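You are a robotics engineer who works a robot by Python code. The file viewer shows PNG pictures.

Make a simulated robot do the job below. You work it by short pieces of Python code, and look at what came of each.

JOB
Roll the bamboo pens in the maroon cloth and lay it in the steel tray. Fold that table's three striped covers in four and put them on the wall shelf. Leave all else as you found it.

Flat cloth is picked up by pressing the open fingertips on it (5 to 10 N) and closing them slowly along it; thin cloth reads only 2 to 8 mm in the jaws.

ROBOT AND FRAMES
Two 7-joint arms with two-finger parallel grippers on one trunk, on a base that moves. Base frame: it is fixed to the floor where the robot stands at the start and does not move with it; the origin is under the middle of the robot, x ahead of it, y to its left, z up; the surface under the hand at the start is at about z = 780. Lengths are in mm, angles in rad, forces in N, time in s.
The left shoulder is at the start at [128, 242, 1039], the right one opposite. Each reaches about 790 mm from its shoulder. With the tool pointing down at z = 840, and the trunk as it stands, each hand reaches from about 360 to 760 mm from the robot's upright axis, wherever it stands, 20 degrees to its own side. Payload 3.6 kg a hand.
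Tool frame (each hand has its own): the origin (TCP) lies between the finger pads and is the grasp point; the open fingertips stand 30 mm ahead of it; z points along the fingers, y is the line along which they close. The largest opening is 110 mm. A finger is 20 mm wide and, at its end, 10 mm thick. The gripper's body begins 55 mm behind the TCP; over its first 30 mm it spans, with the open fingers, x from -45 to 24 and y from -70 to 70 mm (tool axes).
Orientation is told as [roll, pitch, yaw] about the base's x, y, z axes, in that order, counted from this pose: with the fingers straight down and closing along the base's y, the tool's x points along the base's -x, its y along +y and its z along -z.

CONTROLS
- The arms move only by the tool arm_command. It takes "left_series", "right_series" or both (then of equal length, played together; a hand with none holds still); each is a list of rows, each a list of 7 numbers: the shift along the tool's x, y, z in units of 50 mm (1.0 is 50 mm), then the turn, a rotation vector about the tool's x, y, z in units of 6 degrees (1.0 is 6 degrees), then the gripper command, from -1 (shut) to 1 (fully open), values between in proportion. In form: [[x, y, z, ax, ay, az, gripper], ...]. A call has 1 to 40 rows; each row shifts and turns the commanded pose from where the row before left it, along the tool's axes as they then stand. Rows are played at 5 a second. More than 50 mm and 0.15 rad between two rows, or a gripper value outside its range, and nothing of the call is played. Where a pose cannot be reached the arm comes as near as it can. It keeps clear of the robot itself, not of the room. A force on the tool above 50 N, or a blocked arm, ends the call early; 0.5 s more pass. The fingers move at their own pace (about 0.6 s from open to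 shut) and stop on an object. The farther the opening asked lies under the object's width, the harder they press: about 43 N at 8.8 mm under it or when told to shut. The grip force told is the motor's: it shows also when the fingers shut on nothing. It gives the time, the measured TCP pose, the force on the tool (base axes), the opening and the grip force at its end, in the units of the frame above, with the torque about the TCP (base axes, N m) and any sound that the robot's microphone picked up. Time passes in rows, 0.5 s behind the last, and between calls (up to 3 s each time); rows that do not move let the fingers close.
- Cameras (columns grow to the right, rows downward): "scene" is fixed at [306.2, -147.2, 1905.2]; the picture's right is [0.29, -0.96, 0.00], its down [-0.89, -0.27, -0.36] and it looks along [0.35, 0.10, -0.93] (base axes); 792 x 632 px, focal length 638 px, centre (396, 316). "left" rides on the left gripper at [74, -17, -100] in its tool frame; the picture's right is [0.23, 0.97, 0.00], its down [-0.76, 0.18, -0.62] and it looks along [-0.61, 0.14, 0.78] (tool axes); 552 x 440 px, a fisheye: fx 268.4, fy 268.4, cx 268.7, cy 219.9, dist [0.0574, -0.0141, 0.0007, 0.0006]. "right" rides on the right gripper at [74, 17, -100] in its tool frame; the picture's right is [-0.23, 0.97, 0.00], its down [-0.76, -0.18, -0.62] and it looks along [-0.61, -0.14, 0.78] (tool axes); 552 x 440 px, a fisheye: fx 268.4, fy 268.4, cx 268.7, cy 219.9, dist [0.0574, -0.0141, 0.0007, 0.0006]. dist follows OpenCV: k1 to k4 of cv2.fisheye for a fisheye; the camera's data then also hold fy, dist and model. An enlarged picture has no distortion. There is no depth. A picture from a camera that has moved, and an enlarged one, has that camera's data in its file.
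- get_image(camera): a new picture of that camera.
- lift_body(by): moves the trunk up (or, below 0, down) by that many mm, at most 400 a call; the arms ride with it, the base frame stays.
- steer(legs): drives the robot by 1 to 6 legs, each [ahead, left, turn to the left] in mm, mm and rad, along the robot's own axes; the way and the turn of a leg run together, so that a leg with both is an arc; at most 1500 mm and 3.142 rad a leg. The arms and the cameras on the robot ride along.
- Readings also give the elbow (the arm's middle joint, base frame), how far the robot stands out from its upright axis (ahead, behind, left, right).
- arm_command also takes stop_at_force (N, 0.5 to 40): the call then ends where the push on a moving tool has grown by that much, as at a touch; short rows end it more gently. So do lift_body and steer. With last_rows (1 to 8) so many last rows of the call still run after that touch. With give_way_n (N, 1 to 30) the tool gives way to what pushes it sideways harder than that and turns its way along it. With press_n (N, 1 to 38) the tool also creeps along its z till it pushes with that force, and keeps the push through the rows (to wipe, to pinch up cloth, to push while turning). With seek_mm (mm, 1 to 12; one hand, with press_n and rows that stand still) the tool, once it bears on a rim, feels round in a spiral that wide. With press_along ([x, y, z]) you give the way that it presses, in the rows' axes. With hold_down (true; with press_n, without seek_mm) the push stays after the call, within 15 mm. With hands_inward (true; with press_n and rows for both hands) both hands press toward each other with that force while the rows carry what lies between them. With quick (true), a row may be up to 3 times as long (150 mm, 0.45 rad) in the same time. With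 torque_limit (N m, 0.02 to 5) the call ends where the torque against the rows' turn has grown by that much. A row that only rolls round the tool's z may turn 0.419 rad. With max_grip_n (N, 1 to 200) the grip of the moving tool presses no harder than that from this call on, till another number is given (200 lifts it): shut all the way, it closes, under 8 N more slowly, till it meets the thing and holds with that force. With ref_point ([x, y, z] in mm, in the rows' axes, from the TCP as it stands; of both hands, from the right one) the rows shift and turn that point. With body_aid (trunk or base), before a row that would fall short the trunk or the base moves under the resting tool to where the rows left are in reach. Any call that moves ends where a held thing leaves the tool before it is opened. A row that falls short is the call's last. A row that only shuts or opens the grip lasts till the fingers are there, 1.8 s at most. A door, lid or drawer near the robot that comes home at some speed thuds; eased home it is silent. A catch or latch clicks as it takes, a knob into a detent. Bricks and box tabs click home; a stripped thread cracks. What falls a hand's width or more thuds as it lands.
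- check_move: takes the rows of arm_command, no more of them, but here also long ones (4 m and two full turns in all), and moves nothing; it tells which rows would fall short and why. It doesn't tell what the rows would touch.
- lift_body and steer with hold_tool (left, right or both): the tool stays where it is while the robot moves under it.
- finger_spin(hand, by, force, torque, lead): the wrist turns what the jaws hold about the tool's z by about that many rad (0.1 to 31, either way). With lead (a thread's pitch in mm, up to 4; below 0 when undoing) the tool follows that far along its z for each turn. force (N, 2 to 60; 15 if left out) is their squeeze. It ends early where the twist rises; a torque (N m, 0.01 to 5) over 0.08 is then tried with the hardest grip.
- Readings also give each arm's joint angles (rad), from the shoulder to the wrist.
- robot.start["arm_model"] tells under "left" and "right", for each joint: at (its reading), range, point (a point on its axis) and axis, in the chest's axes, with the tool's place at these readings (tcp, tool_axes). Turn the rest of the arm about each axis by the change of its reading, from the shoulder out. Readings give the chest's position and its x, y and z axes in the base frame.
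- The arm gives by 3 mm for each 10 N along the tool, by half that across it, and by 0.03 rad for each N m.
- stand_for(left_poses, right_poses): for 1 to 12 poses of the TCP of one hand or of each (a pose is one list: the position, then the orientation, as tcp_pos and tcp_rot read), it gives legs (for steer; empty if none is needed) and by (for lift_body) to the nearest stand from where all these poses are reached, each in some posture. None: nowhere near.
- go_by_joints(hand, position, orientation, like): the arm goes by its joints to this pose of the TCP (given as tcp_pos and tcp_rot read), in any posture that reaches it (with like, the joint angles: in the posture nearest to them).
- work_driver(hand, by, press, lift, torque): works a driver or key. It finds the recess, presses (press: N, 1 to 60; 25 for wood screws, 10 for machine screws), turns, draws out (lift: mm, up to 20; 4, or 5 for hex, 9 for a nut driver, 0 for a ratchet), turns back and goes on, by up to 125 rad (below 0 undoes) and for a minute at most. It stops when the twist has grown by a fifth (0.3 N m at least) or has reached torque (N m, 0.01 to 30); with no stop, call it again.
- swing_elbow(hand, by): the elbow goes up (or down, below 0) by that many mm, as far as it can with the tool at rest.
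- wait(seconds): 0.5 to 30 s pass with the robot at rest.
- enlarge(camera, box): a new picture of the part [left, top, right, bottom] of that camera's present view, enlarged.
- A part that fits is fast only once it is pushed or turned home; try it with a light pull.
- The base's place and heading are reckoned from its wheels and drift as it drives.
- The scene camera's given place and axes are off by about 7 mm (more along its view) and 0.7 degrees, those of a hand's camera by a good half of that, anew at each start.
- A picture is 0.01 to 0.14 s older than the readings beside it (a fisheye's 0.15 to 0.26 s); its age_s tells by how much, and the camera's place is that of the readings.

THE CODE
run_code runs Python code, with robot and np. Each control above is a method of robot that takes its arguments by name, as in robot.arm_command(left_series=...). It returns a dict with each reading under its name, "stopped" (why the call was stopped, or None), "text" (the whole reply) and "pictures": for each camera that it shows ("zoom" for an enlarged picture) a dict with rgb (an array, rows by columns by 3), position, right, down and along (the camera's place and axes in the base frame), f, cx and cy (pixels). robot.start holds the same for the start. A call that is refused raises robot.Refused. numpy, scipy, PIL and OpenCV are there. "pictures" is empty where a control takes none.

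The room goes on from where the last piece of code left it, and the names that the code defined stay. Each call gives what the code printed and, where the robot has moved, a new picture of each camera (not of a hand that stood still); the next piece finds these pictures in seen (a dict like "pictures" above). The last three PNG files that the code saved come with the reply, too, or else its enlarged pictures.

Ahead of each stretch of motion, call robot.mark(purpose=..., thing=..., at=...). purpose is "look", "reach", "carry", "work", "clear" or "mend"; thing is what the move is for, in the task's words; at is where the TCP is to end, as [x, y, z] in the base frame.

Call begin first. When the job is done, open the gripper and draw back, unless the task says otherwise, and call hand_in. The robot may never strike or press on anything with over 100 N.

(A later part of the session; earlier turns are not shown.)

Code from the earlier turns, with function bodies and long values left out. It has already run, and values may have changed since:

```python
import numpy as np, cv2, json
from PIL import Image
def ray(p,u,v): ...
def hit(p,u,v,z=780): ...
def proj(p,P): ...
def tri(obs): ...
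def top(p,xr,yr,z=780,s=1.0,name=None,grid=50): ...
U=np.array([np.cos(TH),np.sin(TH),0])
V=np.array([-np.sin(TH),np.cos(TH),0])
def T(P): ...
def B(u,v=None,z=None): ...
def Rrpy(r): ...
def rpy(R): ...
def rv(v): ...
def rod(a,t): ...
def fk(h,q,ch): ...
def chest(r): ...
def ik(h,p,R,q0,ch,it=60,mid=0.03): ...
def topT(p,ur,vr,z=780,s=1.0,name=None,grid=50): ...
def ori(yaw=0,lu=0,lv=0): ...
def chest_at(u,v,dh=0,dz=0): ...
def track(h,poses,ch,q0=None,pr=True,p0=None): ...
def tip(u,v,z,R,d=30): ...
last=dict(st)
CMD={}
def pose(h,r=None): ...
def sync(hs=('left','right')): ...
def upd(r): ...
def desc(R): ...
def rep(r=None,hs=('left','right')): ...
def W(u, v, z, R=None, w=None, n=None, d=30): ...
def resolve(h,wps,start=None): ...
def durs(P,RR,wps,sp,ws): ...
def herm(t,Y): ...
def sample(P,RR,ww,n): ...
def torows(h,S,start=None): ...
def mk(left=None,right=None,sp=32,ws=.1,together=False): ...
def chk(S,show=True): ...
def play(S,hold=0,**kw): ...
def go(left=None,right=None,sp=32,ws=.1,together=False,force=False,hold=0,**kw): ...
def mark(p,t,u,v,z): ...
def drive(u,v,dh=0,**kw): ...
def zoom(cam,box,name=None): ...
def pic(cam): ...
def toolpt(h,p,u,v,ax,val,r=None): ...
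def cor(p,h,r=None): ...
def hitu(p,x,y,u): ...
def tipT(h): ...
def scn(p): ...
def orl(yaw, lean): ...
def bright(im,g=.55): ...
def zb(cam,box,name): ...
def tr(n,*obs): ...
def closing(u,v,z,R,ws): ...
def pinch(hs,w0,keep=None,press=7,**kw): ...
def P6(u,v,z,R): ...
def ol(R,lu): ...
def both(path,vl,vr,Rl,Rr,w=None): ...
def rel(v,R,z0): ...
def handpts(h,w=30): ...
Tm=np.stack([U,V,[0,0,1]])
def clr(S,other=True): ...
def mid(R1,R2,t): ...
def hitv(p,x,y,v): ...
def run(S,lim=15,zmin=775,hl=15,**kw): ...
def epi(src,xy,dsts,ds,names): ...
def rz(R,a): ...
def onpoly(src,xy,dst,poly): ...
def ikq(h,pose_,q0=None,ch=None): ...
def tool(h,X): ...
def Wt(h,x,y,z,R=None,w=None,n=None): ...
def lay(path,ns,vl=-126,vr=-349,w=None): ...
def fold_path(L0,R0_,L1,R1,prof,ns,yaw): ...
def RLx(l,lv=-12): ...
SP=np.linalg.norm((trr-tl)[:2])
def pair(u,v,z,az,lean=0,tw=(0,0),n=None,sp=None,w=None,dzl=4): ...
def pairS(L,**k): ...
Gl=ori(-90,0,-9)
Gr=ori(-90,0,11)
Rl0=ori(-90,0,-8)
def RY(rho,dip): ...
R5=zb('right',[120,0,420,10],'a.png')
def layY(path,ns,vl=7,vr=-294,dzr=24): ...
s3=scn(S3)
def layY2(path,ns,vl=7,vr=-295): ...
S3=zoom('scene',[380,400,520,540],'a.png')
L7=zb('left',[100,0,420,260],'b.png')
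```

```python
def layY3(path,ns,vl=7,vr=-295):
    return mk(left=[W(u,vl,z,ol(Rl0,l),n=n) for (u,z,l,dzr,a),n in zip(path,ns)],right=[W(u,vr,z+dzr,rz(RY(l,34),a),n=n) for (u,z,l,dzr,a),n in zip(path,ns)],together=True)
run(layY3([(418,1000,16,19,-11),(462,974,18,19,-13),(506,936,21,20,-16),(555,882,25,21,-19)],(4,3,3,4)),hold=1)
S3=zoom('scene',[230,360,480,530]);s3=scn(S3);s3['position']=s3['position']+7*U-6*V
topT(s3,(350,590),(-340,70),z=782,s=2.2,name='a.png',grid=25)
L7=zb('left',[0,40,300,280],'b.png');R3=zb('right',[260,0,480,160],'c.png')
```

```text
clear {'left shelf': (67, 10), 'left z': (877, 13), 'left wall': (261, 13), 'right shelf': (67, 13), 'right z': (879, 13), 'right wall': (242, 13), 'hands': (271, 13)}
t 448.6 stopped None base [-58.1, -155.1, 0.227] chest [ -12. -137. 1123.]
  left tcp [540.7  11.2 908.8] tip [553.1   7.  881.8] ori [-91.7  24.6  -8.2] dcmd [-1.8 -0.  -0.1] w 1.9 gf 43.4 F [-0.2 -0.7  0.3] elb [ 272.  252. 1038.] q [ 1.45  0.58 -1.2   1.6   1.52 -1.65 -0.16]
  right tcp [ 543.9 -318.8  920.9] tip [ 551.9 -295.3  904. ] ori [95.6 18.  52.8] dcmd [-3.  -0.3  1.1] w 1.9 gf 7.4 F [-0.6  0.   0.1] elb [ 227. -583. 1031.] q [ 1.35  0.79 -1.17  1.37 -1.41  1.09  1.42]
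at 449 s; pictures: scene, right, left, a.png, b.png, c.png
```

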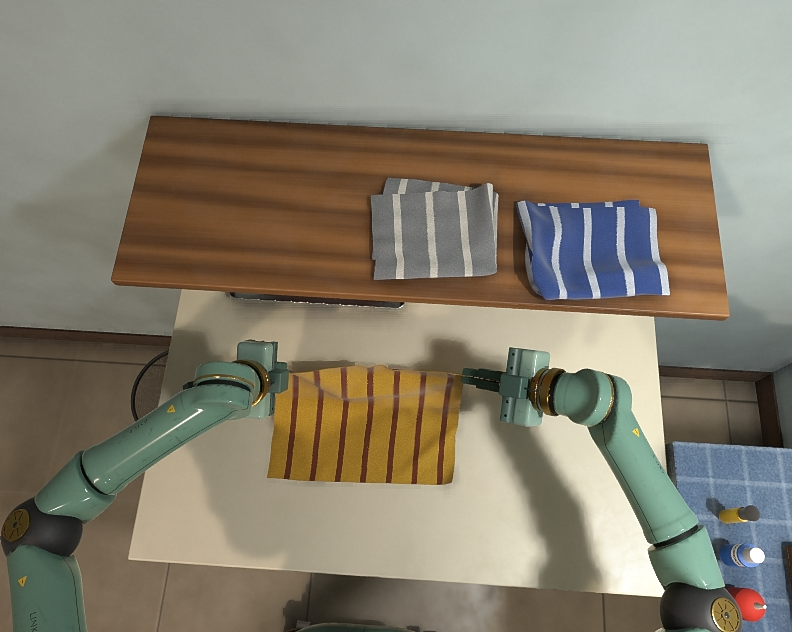

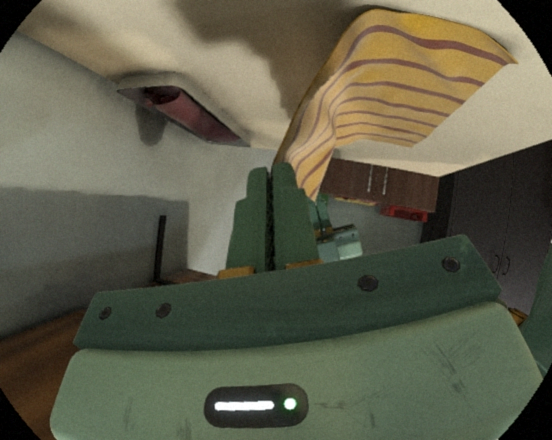

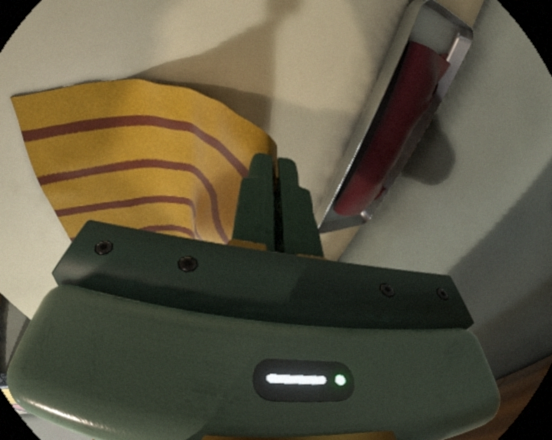

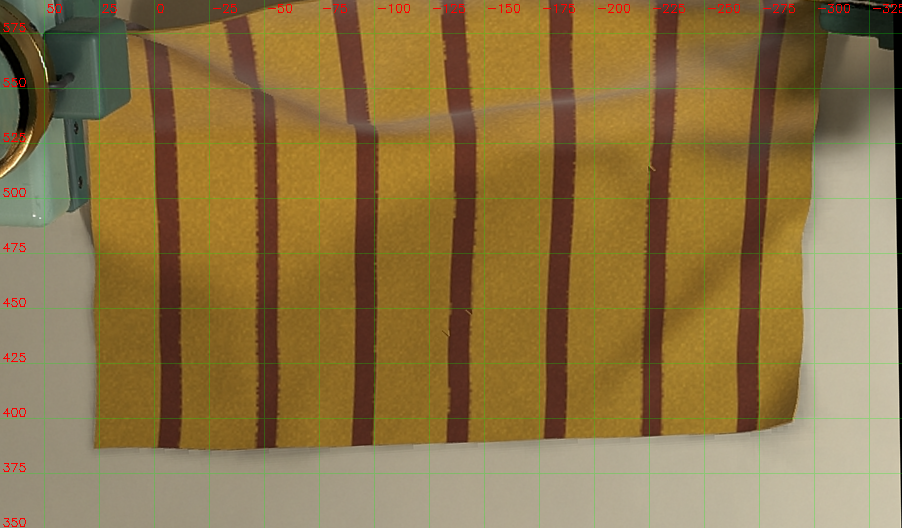

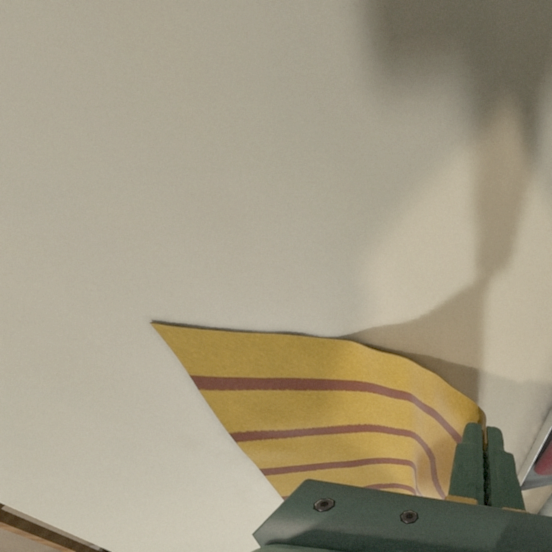

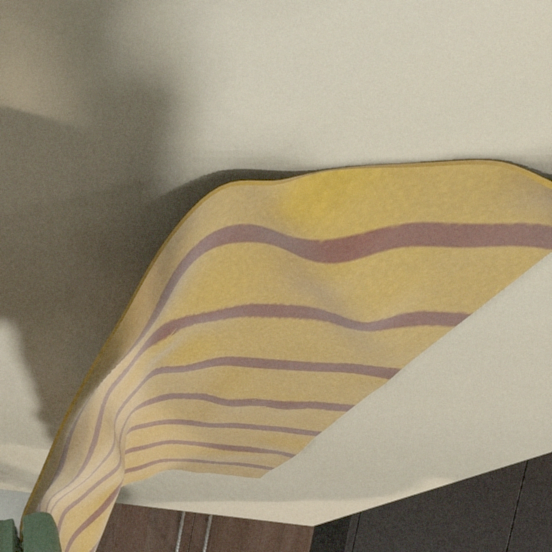

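```python
print(T(hit(cor(L7,'left'),152,322,z=784)).round(1))
mark('work','yellow striped cover',400,-150,815)
pl=[(520,8,884,28),(480,10,859,33),(445,11.5,827,38),(422,12.5,806,42),(413,12.5,799,43)]
pr=[(517,-293,898,36,36,-13),(474,-291,867,52,39,-7),(436,-289,828,68,43,-2),(412,-287.5,802,80,45,0),(404,-287,794,84,46,1)]
ns=(3,3,3,3,2)
S=mk(left=[W(u,v,z,ol(Rl0,l),n=n) for (u,v,z,l),n in zip(pl,ns)],right=[W(u,v,z,rz(RY(r_,d),a),n=n) for (u,v,z,r_,d,a),n in zip(pr,ns)],together=True)
for h in S: track(h,[(s[0],s[1]) for s in [S[h][-1]]],chest(last),last[h+'_joint angles'])
run(S,hold=1)
S3=zoom('scene',[230,380,500,530]);s3=scn(S3);s3['position']=s3['position']+7*U-6*V
topT(s3,(340,560),(-340,70),z=785,s=2.2,name='a.png',grid=25)
L7=zb('left',[130,20,430,280],'b.png');R3=zb('right',[130,20,430,280],'c.png')
```

```text
[385.9  24.8 784. ]
left [393.  17. 821.] q [ 1.03  0.85 -1.35  2.26  0.71 -1.55  0.27] err 0 0.00 w0 elb [178. 319. 968.] wr [264.  43. 958.]
right [ 404. -308.  816.] q [ 1.18  0.94 -1.29  1.71 -1.57  1.12  0.27] err 0 0.00 w0 elb [ 182. -614. 1009.] wr [ 407. -440.  952.]
clear {'left shelf': (79, 0), 'left z': (791, 13), 'left wall': (268, 0), 'right shelf': (70, 0), 'right z': (786, 13), 'right wall': (247, 0), 'hands': (270, 10)}
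t 452.1 stopped None base [-58.1, -155.1, 0.227] chest [ -12. -137. 1123.]
  left tcp [390.6  16.3 821.8] tip [410.8  12.2 800. ] ori [-92.8  42.6  -8.6] dcmd [-2.2 -0.4  1.1] w 1.9 gf 42.4 F [ 0.2 -0.7  0.1] elb [178. 319. 968.] q [ 1.03  0.84 -1.35  2.27  0.72 -1.57  0.29]
  right tcp [ 400.5 -308.5  817.6] tip [ 400.1 -287.7  796. ] ori [174.6  -0.7  43.9] dcmd [-3.9 -0.7  2. ] w 1.9 gf 7.5 F [-0.4  0.1  0.1] elb [ 179. -616. 1011.] q [ 1.18  0.95 -1.29  1.74 -1.57  1.12  0.29]
at 452 s; pictures: scene, right, left, a.png, b.png, c.png
```

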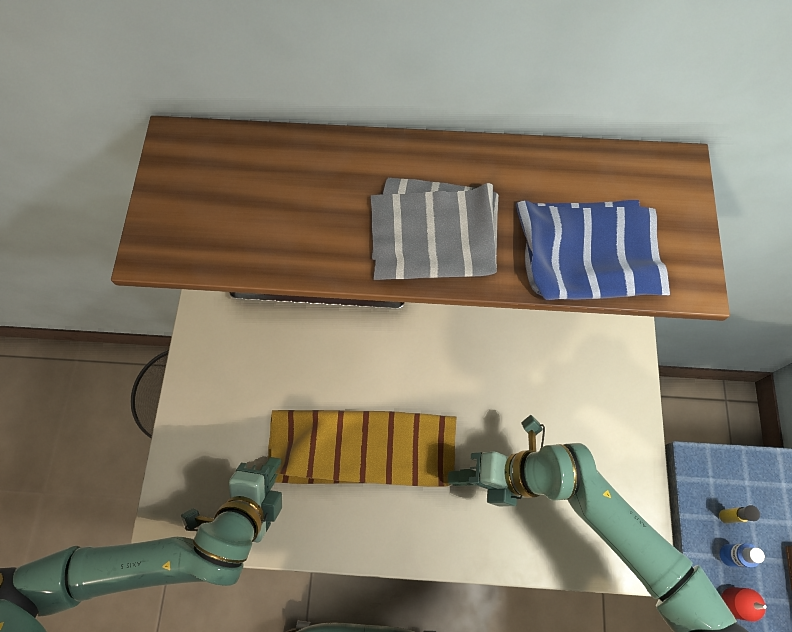

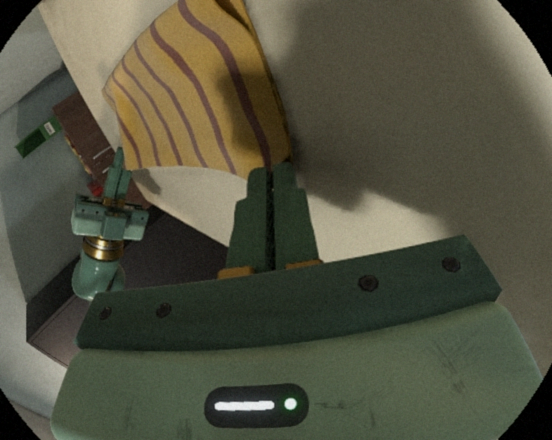

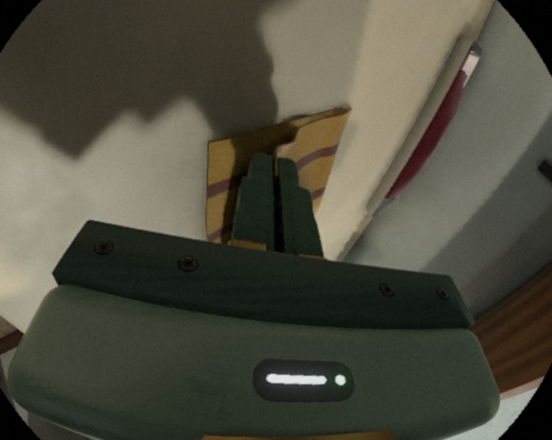

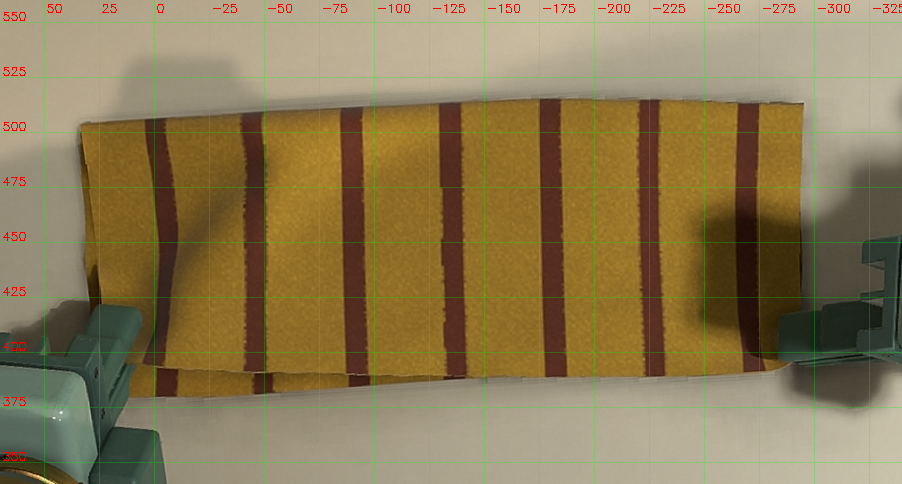

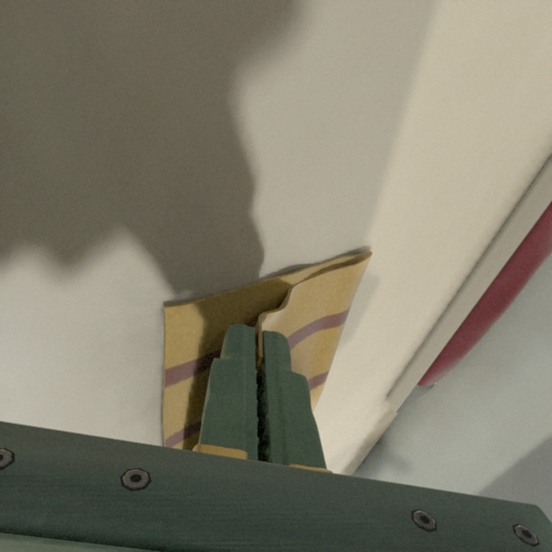

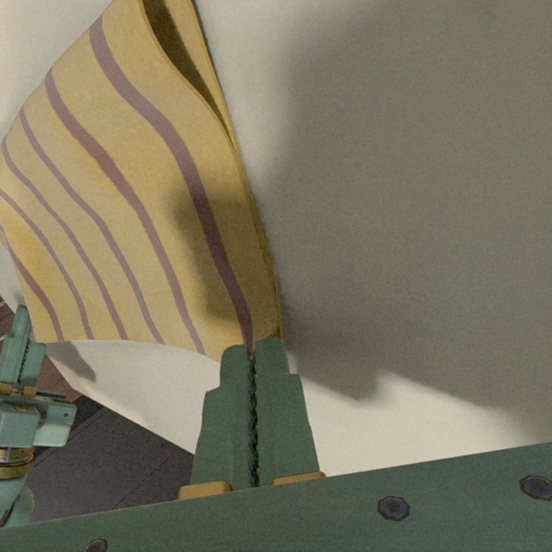

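```python
mark('clear','yellow striped cover',420,-130,870)
Rl=CMD['left'][1];Rr=CMD['right'][1]
wl=[W(411,13,801,Rl,w=10,n=1),W(410,14,803,ol(Rl0,41),w=16,n=2),W(398,46,805,ol(Rl0,35),n=3),W(402,25,865,rz(ol(Rl0,18),28),w=30,n=5)]
wr=[W(404,-287.5,796,Rr,w=10,n=1),W(404,-288,798,Rr,w=16,n=2),W(404,-312,803,Rr,n=3),W(440,-300,865,ori(-182,-3,25),w=30,n=5)]
run(mk(left=wl,right=wr,together=True))
S3=zoom('scene',[230,380,500,530]);s3=scn(S3);s3['position']=s3['position']+7*U-6*V
topT(s3,(340,560),(-340,70),z=783,s=2.2,name='a.png',grid=25)
L7=zb('left',[130,20,430,280],'b.png');R3=zb('right',[60,0,400,280],'c.png')
```

```text
clear {'left shelf': (188, 11), 'left z': (789, 1), 'left wall': (402, 11), 'right shelf': (74, 11), 'right z': (784, 1), 'right wall': (286, 11), 'hands': (259, 11)}
t 454.9 stopped None base [-58.1, -155.1, 0.227] chest [ -12. -137. 1123.]
  left tcp [390.4  24.6 894. ] tip [400.5  25.3 865.7] ori [-63.3  19.6   1.4] dcmd [-1.5  0.2  0.7] w 29.8 gf 0.1 F [-0.3 -0.8 -0.3] elb [ 241.  294. 1033.] q [ 1.4   0.74 -1.29  2.17  1.7  -2.08  0.92]
  right tcp [ 438.1 -313.5  893.8] tip [ 436.4 -300.9  866.6] ori [177.9  -3.3  24.9] dcmd [-3.4 -0.8  1.7] w 29.8 gf 0.0 F [-0.4  0.1  0.3] elb [ 234. -589. 1071.] q [ 1.55  0.83 -1.42  1.68 -1.84  1.54  0.38]
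at 455 s; pictures: scene, right, left, a.png, b.png, c.png
```

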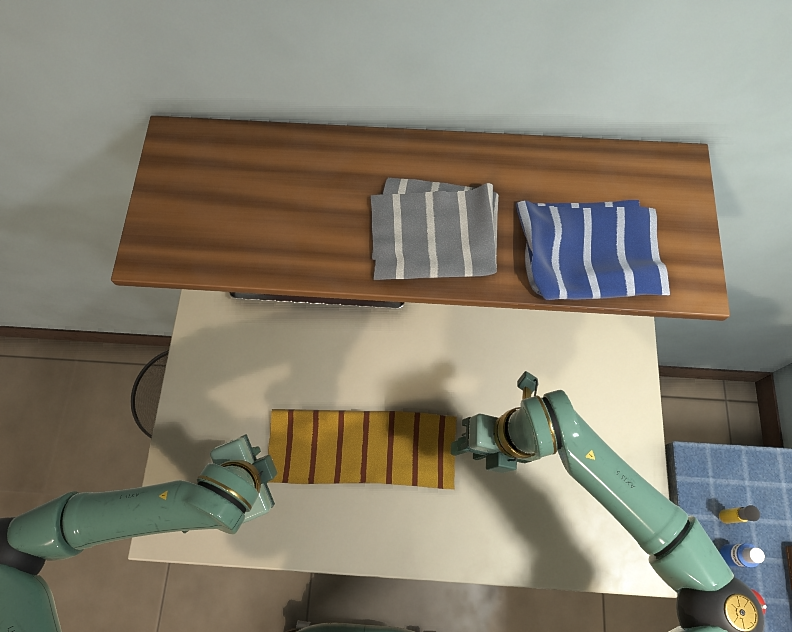

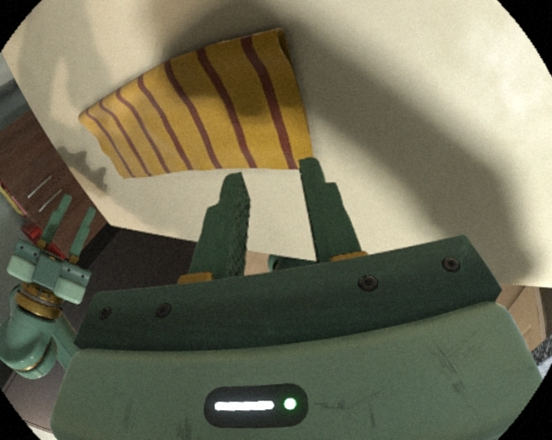

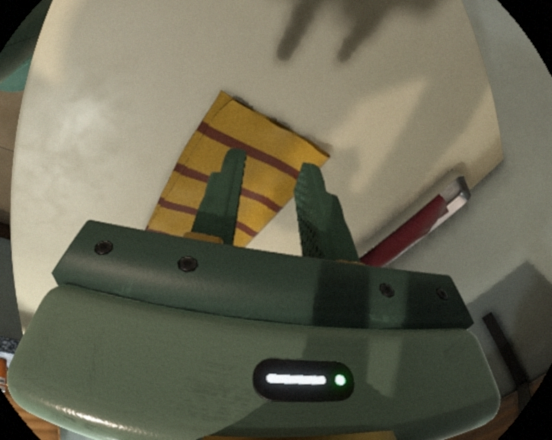

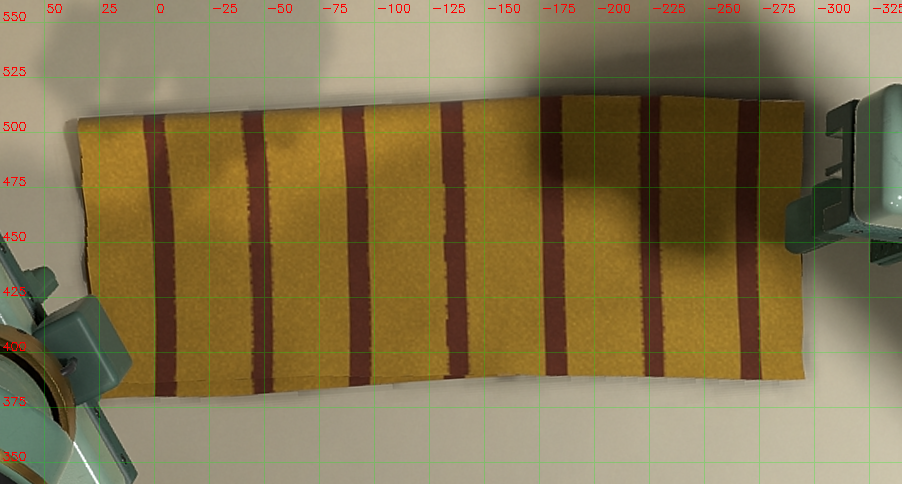

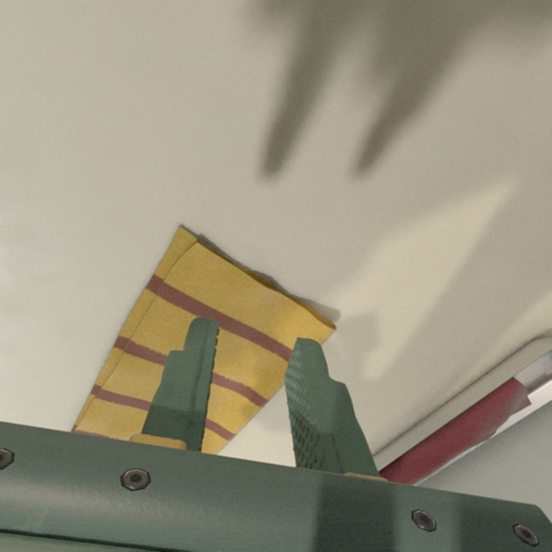

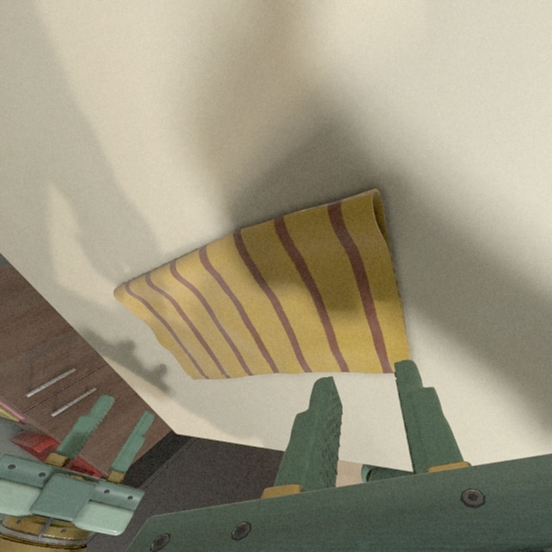

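```python
print(tipT('left'),tipT('right'),SP)
```

```text
[400.49  25.33 865.74] [ 436.45 -300.86  866.64] 116.31243578232213
at 455 s; pictures: none, as the robot has not moved
```

```python
p=pic('scene');Image.fromarray(p['rgb']).save('a.png')
q=scn(p);q['position']=q['position']+7*U-6*V
topT(q,(230,700),(-420,200),781,1.6,'b.png')
print(last['text'])
def showori(R):
    z=R[:,2];x=R[:,0];print('z',(Tm@z).round(3),'x',(Tm@x).round(3))
showori(Gl);showori(Gr);showori(pose('left')[1]);showori(pose('right')[1])
```

```text
t: 454.9
left_tcp_pos: [374.9, 111.8, 894.0]
left_tcp_rot: [0.318, -0.129, -0.899]
left_wrist_force: [-0.1, -0.8, -0.3]
left_moment: [0.1, -0.01, 0.02]
left_width: 29.8
left_gripper_force: 0.1
left_joint angles: [1.396, 0.738, -1.293, 2.166, 1.702, -2.075, 0.922]
left_elbow: [168.9, 341.0, 1033.0]
right_tcp_pos: [497.4, -206.9, 893.8]
right_tcp_rot: [-0.433, -0.071, -2.936]
right_wrist_force: [-0.4, 0.0, 0.3]
right_moment: [-0.02, -0.08, -0.03]
right_width: 29.8
right_gripper_force: 0.0
right_joint angles: [1.552, 0.826, -1.415, 1.677, -1.836, 1.538, 0.377]
right_elbow: [360.2, -521.1, 1071.2]
left joints allow a turn about the tool's z of: [4.014, -2.094]
right joints allow a turn about the tool's z of: [2.618, -3.316]
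trunk travel left (down, up): [-237.0, 526.0]
robot x, y, heading: [-58.1, -155.1, 0.227]
stands out: [630.0, 300.0, 500.0, 520.0]
chest position: [19.0, -136.0, 1123.2]
chest axes: [[0.9528, 0.2185, -0.2107], [-0.2236, 0.9747, -0.0001], [0.2054, 0.0472, 0.9775]]
z [-0.   -0.16 -0.99] x [-0.    0.99 -0.16]
z [ 0.    0.19 -0.98] x [-0.    0.98  0.19]
z [ 0.34  0.02 -0.94] x [-0.43  0.9  -0.13]
z [-0.06  0.42 -0.91] x [ 1.   -0.02 -0.07]
at 455 s; pictures: a.png, b.png
```

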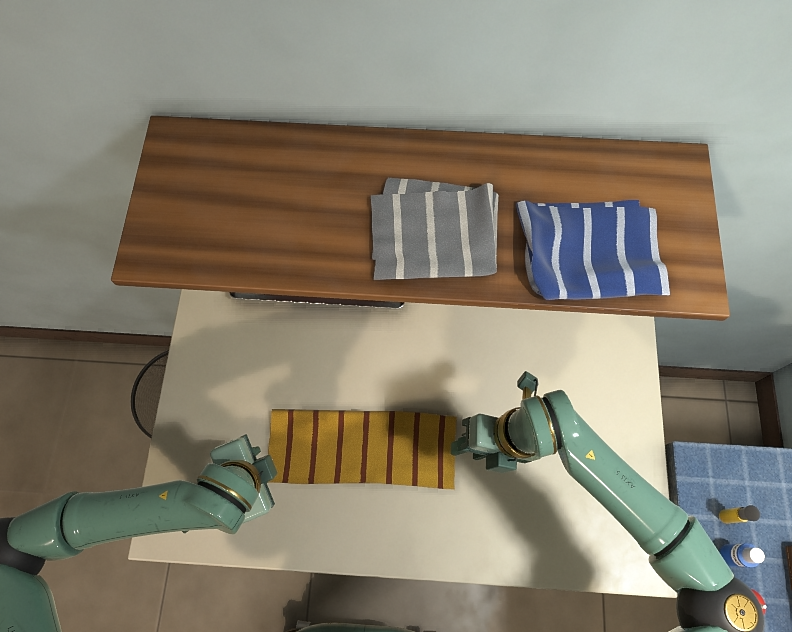

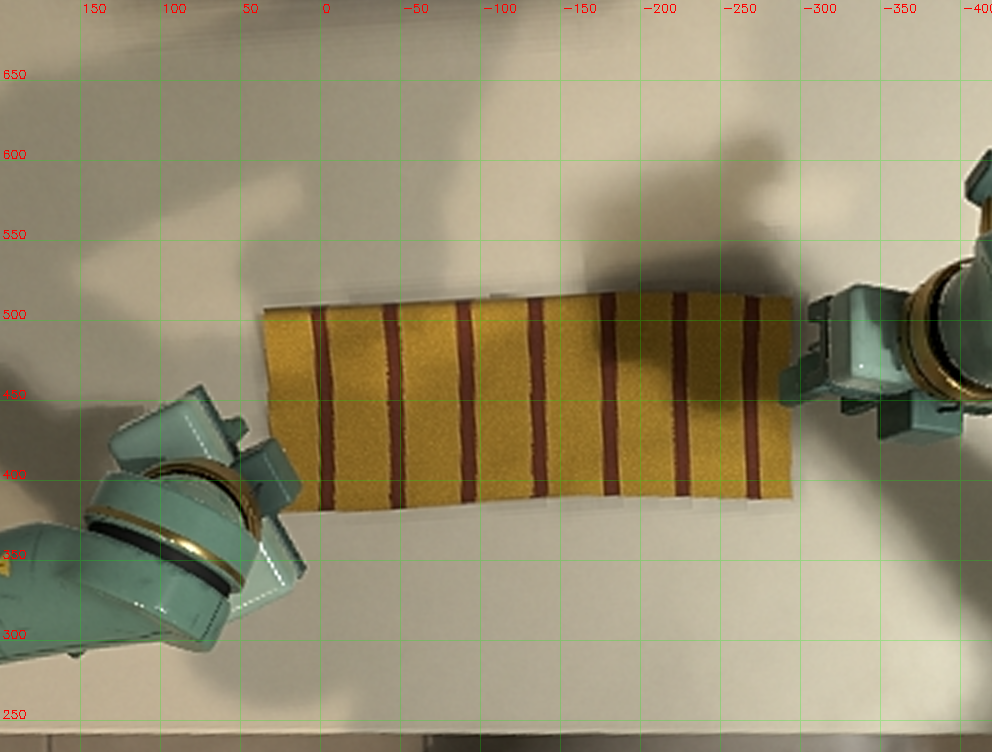

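```python
RL=ori(0,3,0);RR=ori(-180,-9,0)
S=mk(left=[W(400,-65,852,mid(pose('left')[1],RL,.6),w=42),W(405,-133,812,RL,w=48)],
     right=[W(472,-205,850,mid(pose('right')[1],RR,.6),w=42),W(493,-131,808,RR,w=48)],together=True)
clr(S);chk(S)
for h in S:
    track(h,[(S[h][i][0],S[h][i][1]) for i in (len(S[h])//2,-1)],chest(last),last[h+'_joint angles'])
print(len(S['left']))
```

```text
clear {'left shelf': (140, 13), 'left z': (811, 13), 'left wall': (390, 13), 'right shelf': (23, 8), 'right z': (806, 13), 'right wall': (217, 13), 'hands': (16, 12)}
check 14 rows: every row is in reach
left [395. -66. 882.] q [ 1.52  0.42 -1.43  1.87  1.89 -2.09  1.68] err 0 0.00 w0 elb [ 295.  204. 1047.] wr [ 364.  -76. 1069.]
left [ 403. -133.  842.] q [ 1.47  0.21 -1.46  1.59  1.86 -1.96  1.99] err 0 0.00 w0 elb [ 304.  142. 1027.] wr [ 394. -133. 1032.]
right [ 476. -210.  879.] q [ 1.68  0.35 -1.59  1.3  -1.97  1.71  0.42] err 0 0.00 w0 elb [ 308. -460. 1088.] wr [ 498. -243. 1065.]
right [ 498. -131.  838.] q [ 1.66 -0.11 -1.72  0.69 -2.    1.81  0.23] err 0 0.00 w0 elb [ 310. -315. 1077.] wr [ 527. -131. 1025.]
14
at 455 s; pictures: scene
```

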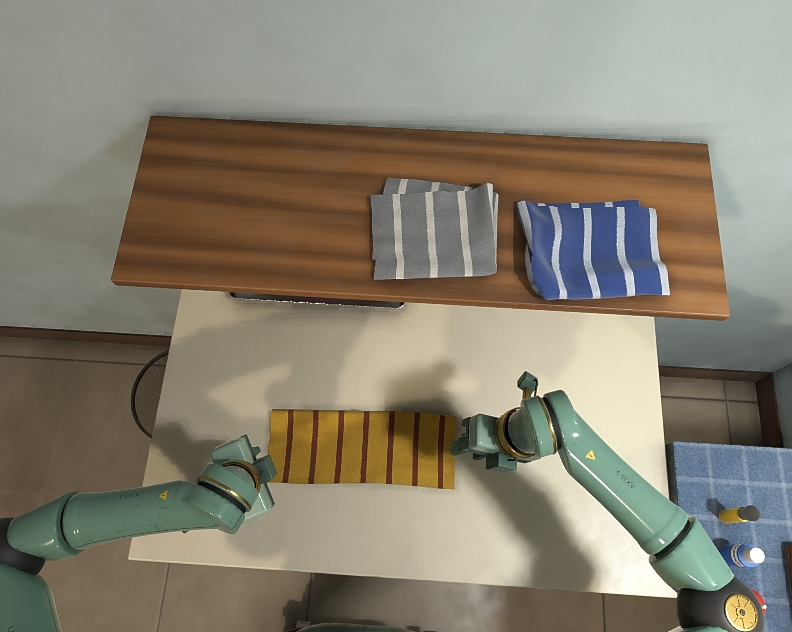

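```python
RL=ori(0,3,0);RR=ori(-180,-10,0)
S=mk(left=[W(398,-65,848,mid(pose('left')[1],RL,.6),w=42),W(404,-133,806,RL,w=48)],
     right=[W(468,-205,836,mid(pose('right')[1],RR,.6),w=42),W(494,-131,802,RR,w=48)],together=True)
mark('reach','yellow cover',449,-132,835)
run(S,hold=2)
for h in ('left','right'):
    p=cor(pic(h),h);topT(p,(330,570),(-330,70),783 if h=='left' else 779,2.2,h+'.png',grid=20)
```

```text
clear {'left shelf': (143, 13), 'left z': (805, 13), 'left wall': (391, 13), 'right shelf': (35, 8), 'right z': (800, 13), 'right wall': (214, 13), 'hands': (19, 12)}
t 458.5 stopped None base [-58.1, -155.1, 0.227] chest [ -12. -137. 1124.]
  left tcp [ 400.7 -133.2  837. ] tip [ 402.3 -133.1  807. ] ori [0.3 3.1 0. ] dcmd [-1.7 -0.2  1. ] w 47.9 gf 0.1 F [-0.3 -0.4  0.3] elb [ 304.  143. 1027.] q [ 1.47  0.22 -1.48  1.6   1.84 -1.94  2.  ]
  right tcp [ 496.2 -131.8  833.8] tip [ 490.8 -131.7  804.3] ori [179.9 -10.3   0.1] dcmd [-3.  -0.8  2.3] w 47.9 gf 0.1 F [-0.5  0.2  0.3] elb [ 310. -313. 1075.] q [ 1.65 -0.12 -1.74  0.67 -1.98  1.82  0.21]
at 459 s; pictures: scene, right, left, left.png, right.png
```

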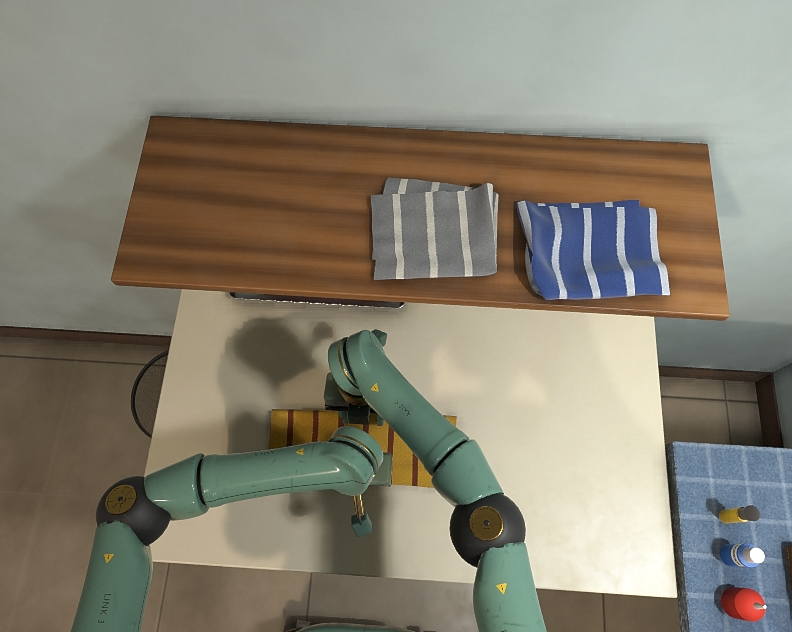

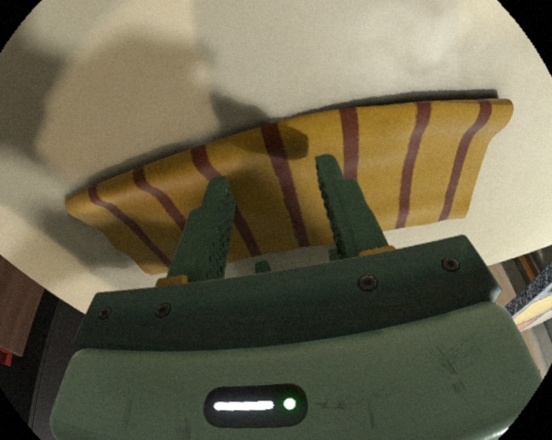

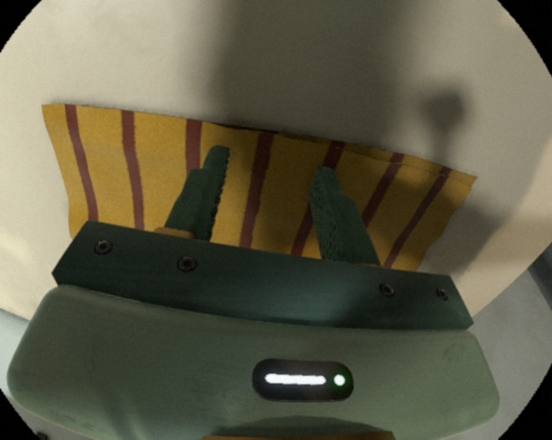

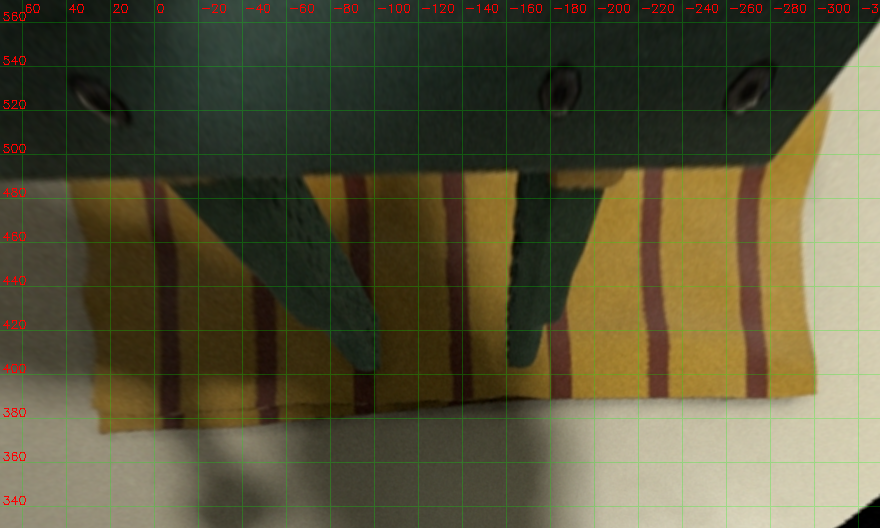

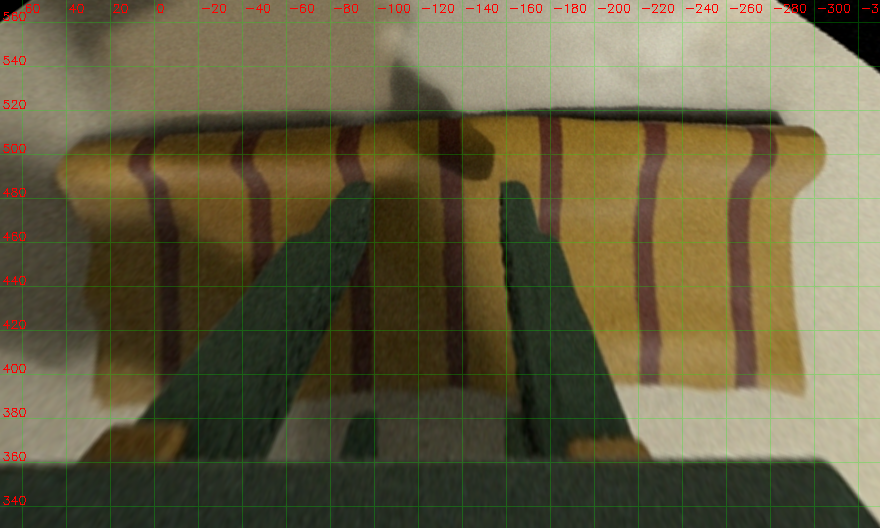

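```python
S=mk(left=[W(405,-135,788,RL,w=48,n=3)],right=[W(496,-131,783,RR,w=48,n=3)],together=True)
mark('reach','yellow cover',449,-133,813)
run(S)
r=pinch(('left','right'),48,press=9)
```

```text
clear {'left shelf': (144, 0), 'left z': (787, 2), 'left wall': (390, 2), 'right shelf': (62, 0), 'right z': (781, 2), 'right wall': (212, 2), 'hands': (20, 0)}
t 459.6 stopped None base [-58.1, -155.1, 0.227] chest [ -12. -137. 1124.]
  left tcp [ 401.4 -135.3  818.6] tip [ 403.  -135.2  788.6] ori [0.3 3.1 0. ] dcmd [-2.1 -0.3  0.6] w 47.9 gf 0.1 F [-0.  -0.6  0.1] elb [ 300.  140. 1015.] q [ 1.43  0.21 -1.48  1.57  1.79 -1.91  1.97]
  right tcp [ 497.1 -131.7  814.2] tip [ 491.7 -131.6  784.7] ori [180.  -10.3   0.1] dcmd [-4.1 -0.7  1.7] w 47.9 gf 0.1 F [-0.3  0.1  0.3] elb [ 306. -304. 1064.] q [ 1.61 -0.15 -1.74  0.59 -1.98  1.79  0.18]
t 467.1 stopped None base [-58.1, -155.1, 0.227] chest [ -13. -136. 1124.]
  left tcp [ 402.1 -134.   814.5] tip [ 403.7 -133.9  784.5] ori [-0.1  3.1  0.1] dcmd [0. 0. 0.] w 3.6 gf 13.3 F [ 1.8 -1.5  9. ] elb [ 299.  140. 1013.] q [ 1.42  0.21 -1.49  1.56  1.78 -1.9   1.95]
  right tcp [ 496.1 -132.6  809.4] tip [ 491.  -132.5  779.8] ori [180.   -9.9   0.2] dcmd [0. 0. 0.] w 2.7 gf 6.1 F [0.1 1.4 9.5] elb [ 305. -305. 1061.] q [ 1.6  -0.14 -1.74  0.6  -1.98  1.77  0.19]
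at 467 s; pictures: scene, right, left
```

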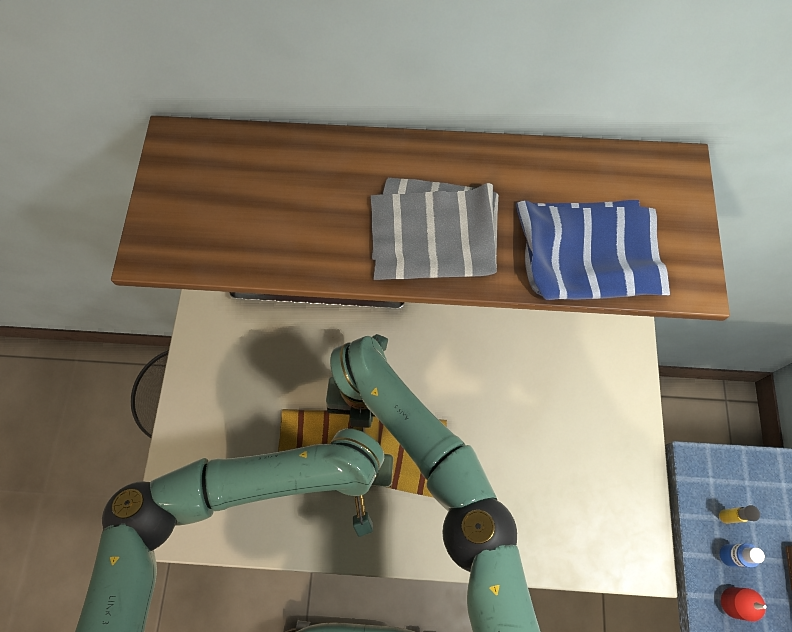

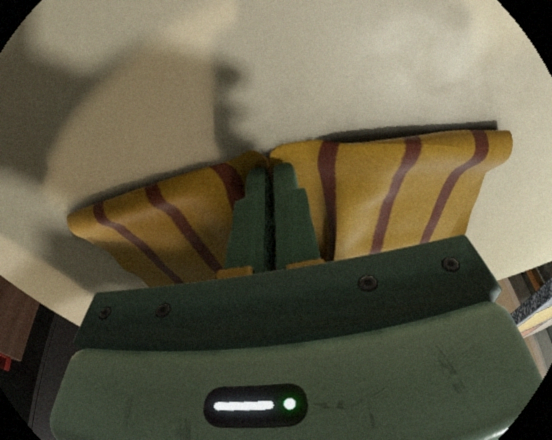

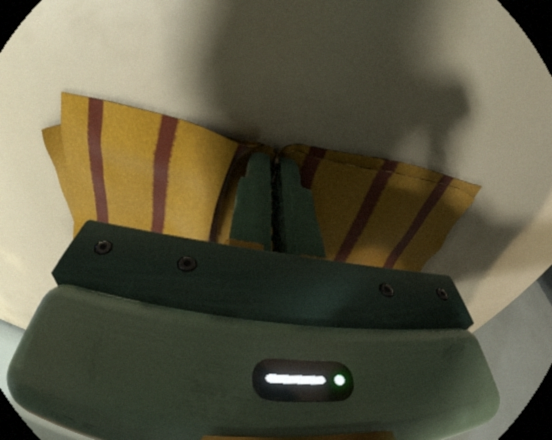

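```python
zb('left',[200,100,360,228],'l.png');zb('right',[190,110,350,238],'r.png')
p=cor(pic('left'),'left');topT(p,(330,570),(-330,70),783,2.2,'left.png',grid=20)
```

```text
at 467 s; pictures: l.png, r.png, left.png
```

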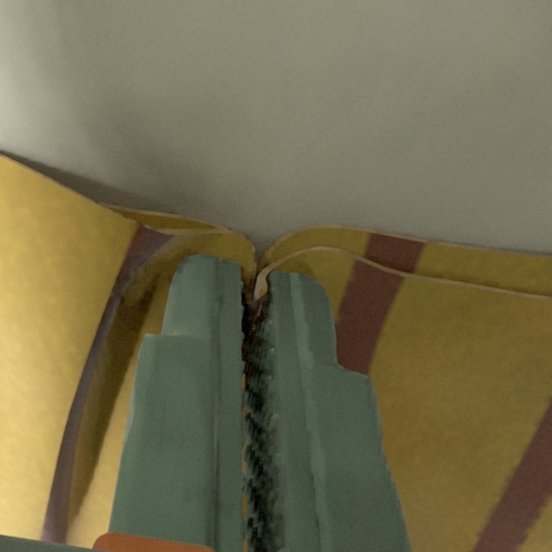

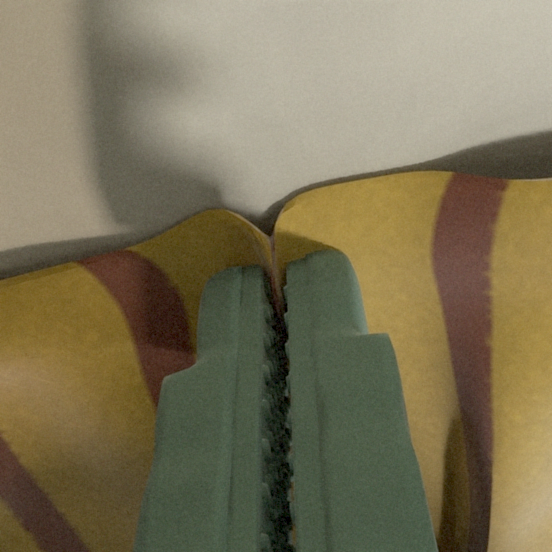

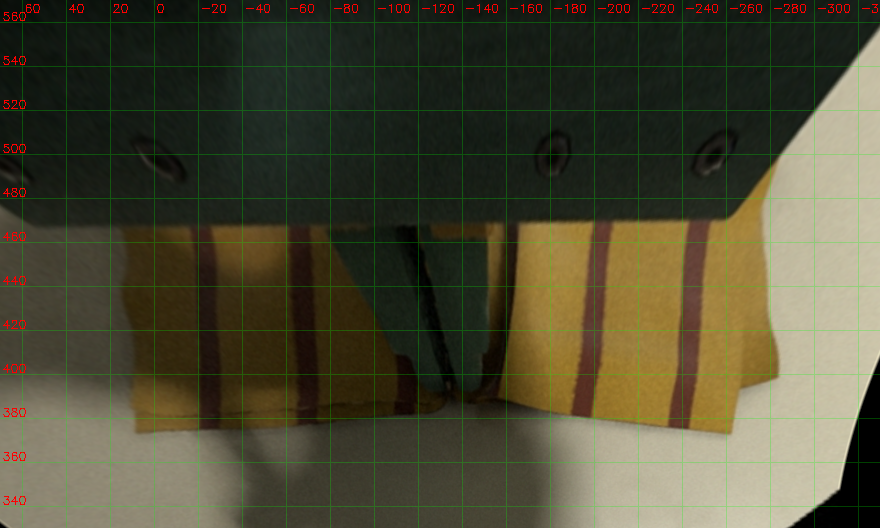

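```python
a=tipT('left');b=tipT('right');d=b-a;az0=np.degrees(np.arctan2(d[1],d[0]));SP=float(np.hypot(d[0],d[1]))+1
Gl=rz(CMD['left'][1],-90-az0);Gr=rz(CMD['right'][1],-90-az0);print(az0,SP)
L=[pair(446,-133,800,az0,n=3,dzl=3),pair(425,-133,845,az0,n=3,dzl=3),pair(398,-133,905,az0,n=3,dzl=3),pair(388,-131,965,az0-8,n=4,dzl=3)]
S=pairS(L);clr(S);chk(S)
L2=L+[pair(400,-128,1010,-50,8,dzl=3),pair(420,-125,1080,-90,28,dzl=3),pair(440,-120,1200,-90,52,dzl=3),pair(490,-120,1335,-90,68,dzl=3)]
S2=pairS(L2);clr(S2);chk(S2)
for j,h in enumerate(('left','right')):
    track(h,[(x[j]['q']-30*x[j]['R'][:,2],x[j]['R']) for x in L2],chest(last),last[h+'_joint angles'])
```

```text
0.9518494278803372 88.27959118376475
clear {'left shelf': (146, 2), 'left z': (784, 0), 'left wall': (392, 0), 'right shelf': (21, 6), 'right z': (778, 0), 'right wall': (218, 2), 'hands': (17, 0)}
check 13 rows: every row is in reach
clear {'left shelf': (136, 31), 'left z': (784, 0), 'left wall': (342, 39), 'right shelf': (21, 6), 'right z': (778, 0), 'right wall': (218, 2), 'hands': (14, 16)}
check 40 rows: every row is in reach
left [ 400. -134.  833.] q [ 1.46  0.21 -1.48  1.59  1.83 -1.93  1.98] err 0 0.00 w0 elb [ 302.  142. 1025.] wr [ 390. -134. 1023.]
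left [ 379. -134.  878.] q [ 1.56  0.23 -1.49  1.71  1.97 -1.99  2.12] err 0 0.00 w0 elb [ 309.  149. 1056.] wr [ 369. -134. 1068.]
left [ 352. -134.  938.] q [ 1.72  0.25 -1.48  1.83  2.16 -2.04  2.26] err 0 0.00 w0 elb [ 315.  153. 1104.] wr [ 342. -134. 1128.]
left [ 343. -125.  998.] q [ 1.85  0.27 -1.42  1.86  2.35 -2.11  2.18] err 0 0.00 w0 elb [ 313.  161. 1145.] wr [ 332. -124. 1188.]
left [ 366.  -93. 1043.] q [ 1.79  0.35 -1.22  1.91  2.4  -2.36  1.52] err 0 0.00 w0 elb [ 308.  186. 1132.] wr [ 333.  -85. 1229.]
left [ 406.  -79. 1109.] q [ 1.77  0.33 -1.03  1.93  2.34 -2.65  0.91] err 0 0.00 w0 elb [ 309.  182. 1133.] wr [ 317.  -69. 1277.]
left [ 416.  -74. 1221.] q [ 1.94  0.32 -0.97  1.97  2.14 -2.7   0.85] err 0 0.00 w0 elb [ 303.  179. 1186.] wr [ 267.  -64. 1338.]
left [ 462.  -74. 1349.] q [ 1.92  0.06 -0.62  1.68  1.6  -2.73  0.33] err 0 0.00 w0 elb [ 312.  105. 1187.] wr [ 286.  -64. 1420.]
right [ 495. -132.  830.] q [ 1.64 -0.12 -1.74  0.66 -1.97  1.8   0.21] err 0 0.00 w0 elb [ 308. -313. 1073.] wr [ 528. -133. 1017.]
right [ 474. -132.  875.] q [ 1.73 -0.01 -1.71  0.94 -1.97  1.85  0.35] err 0 0.00 w0 elb [ 316. -347. 1101.] wr [ 507. -133. 1062.]
right [ 447. -132.  935.] q [ 1.84  0.07 -1.67  1.16 -1.95  1.93  0.45] err 0 0.00 w0 elb [ 318. -373. 1137.] wr [ 480. -133. 1122.]
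right [ 437. -137.  995.] q [ 1.94  0.12 -1.62  1.23 -1.92  2.02  0.58] err 0 0.00 w0 elb [ 315. -387. 1169.] wr [ 469. -142. 1182.]
right [ 427. -166. 1040.] q [ 1.94  0.32 -1.44  1.56 -2.06  1.97  1.49] err 0 0.00 w0 elb [ 306. -451. 1171.] wr [ 421. -192. 1228.]
right [ 406. -174. 1106.] q [ 1.99  0.43 -1.3   1.95 -2.4   2.    2.39] err 0 0.00 w0 elb [ 292. -483. 1189.] wr [ 317. -207. 1271.]
right [ 417. -169. 1218.] q [ 2.22  0.42 -1.3   1.97 -2.58  1.97  2.39] err 0 0.00 w0 elb [ 271. -480. 1252.] wr [ 268. -202. 1332.]
right [ 463. -169. 1346.] q [ 2.36  0.36 -1.29  1.67 -2.64  1.82  2.22] err 0 0.00 w0 elb [ 252. -462. 1294.] wr [ 288. -202. 1415.]
at 467 s; pictures: scene
```

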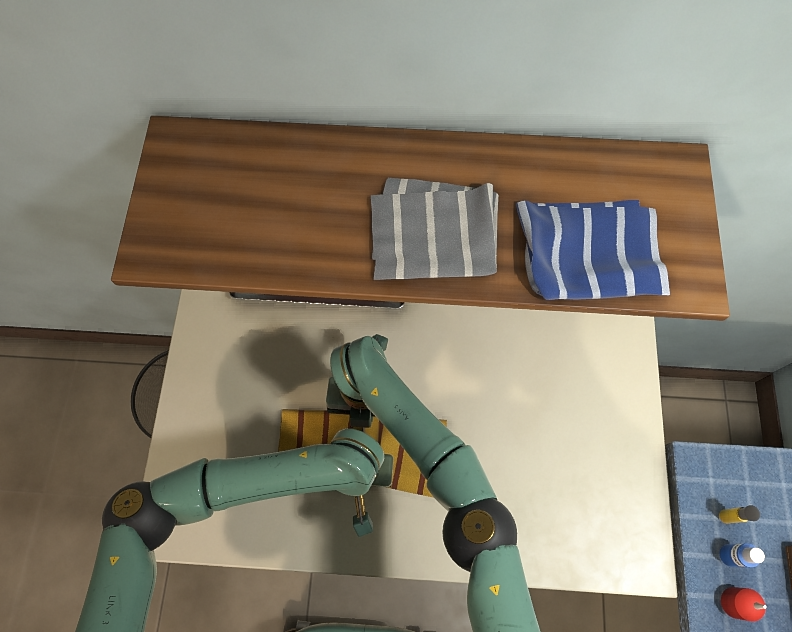

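```python
Gl=rv(np.radians(-1.5)*U)@Gl;showori(Gl);showori(Gr)
L=[pair(445,-133,799,az0,n=3,dzl=3),pair(420,-133,842,az0,n=3,dzl=3),pair(394,-133,903,az0,n=3,dzl=3),pair(388,-131,965,az0-8,n=4,dzl=3)]
S=pairS(L);mark('work','yellow cover',388,-131,995)
run(S,hold=2)
```

```text
z [ 0.   -0.08 -1.  ] x [ 0.02  1.   -0.08]
z [ 0.01  0.17 -0.98] x [-0.02 -0.98 -0.17]
clear {'left shelf': (153, 0), 'left z': (784, 0), 'left wall': (393, 0), 'right shelf': (23, 12), 'right z': (778, 0), 'right wall': (218, 0), 'hands': (17, 0)}
t 470.2 stopped None base [-58.1, -155.1, 0.227] chest [ -12. -136. 1124.]
  left tcp [ 343.4 -124.1  997.8] tip [ 345.7 -124.4  967.9] ori [-7.8  4.4 -0.6] dcmd [ 1.6  1.2 -0.1] w 3.6 gf 13.7 F [ 0.3 -0.5  0.2] elb [ 314.  164. 1145.] q [ 1.85  0.28 -1.42  1.89  2.33 -2.1   2.2 ]
  right tcp [ 439.1 -137.   995. ] tip [ 433.8 -136.3  965.5] ori [171.8 -10.2   1.4] dcmd [2.3 0.3 0.4] w 2.3 gf 5.2 F [-1.   0.1  0.1] elb [ 315. -385. 1172.] q [ 1.95  0.11 -1.63  1.22 -1.9   2.03  0.57]
at 470 s; pictures: scene, right, left
```

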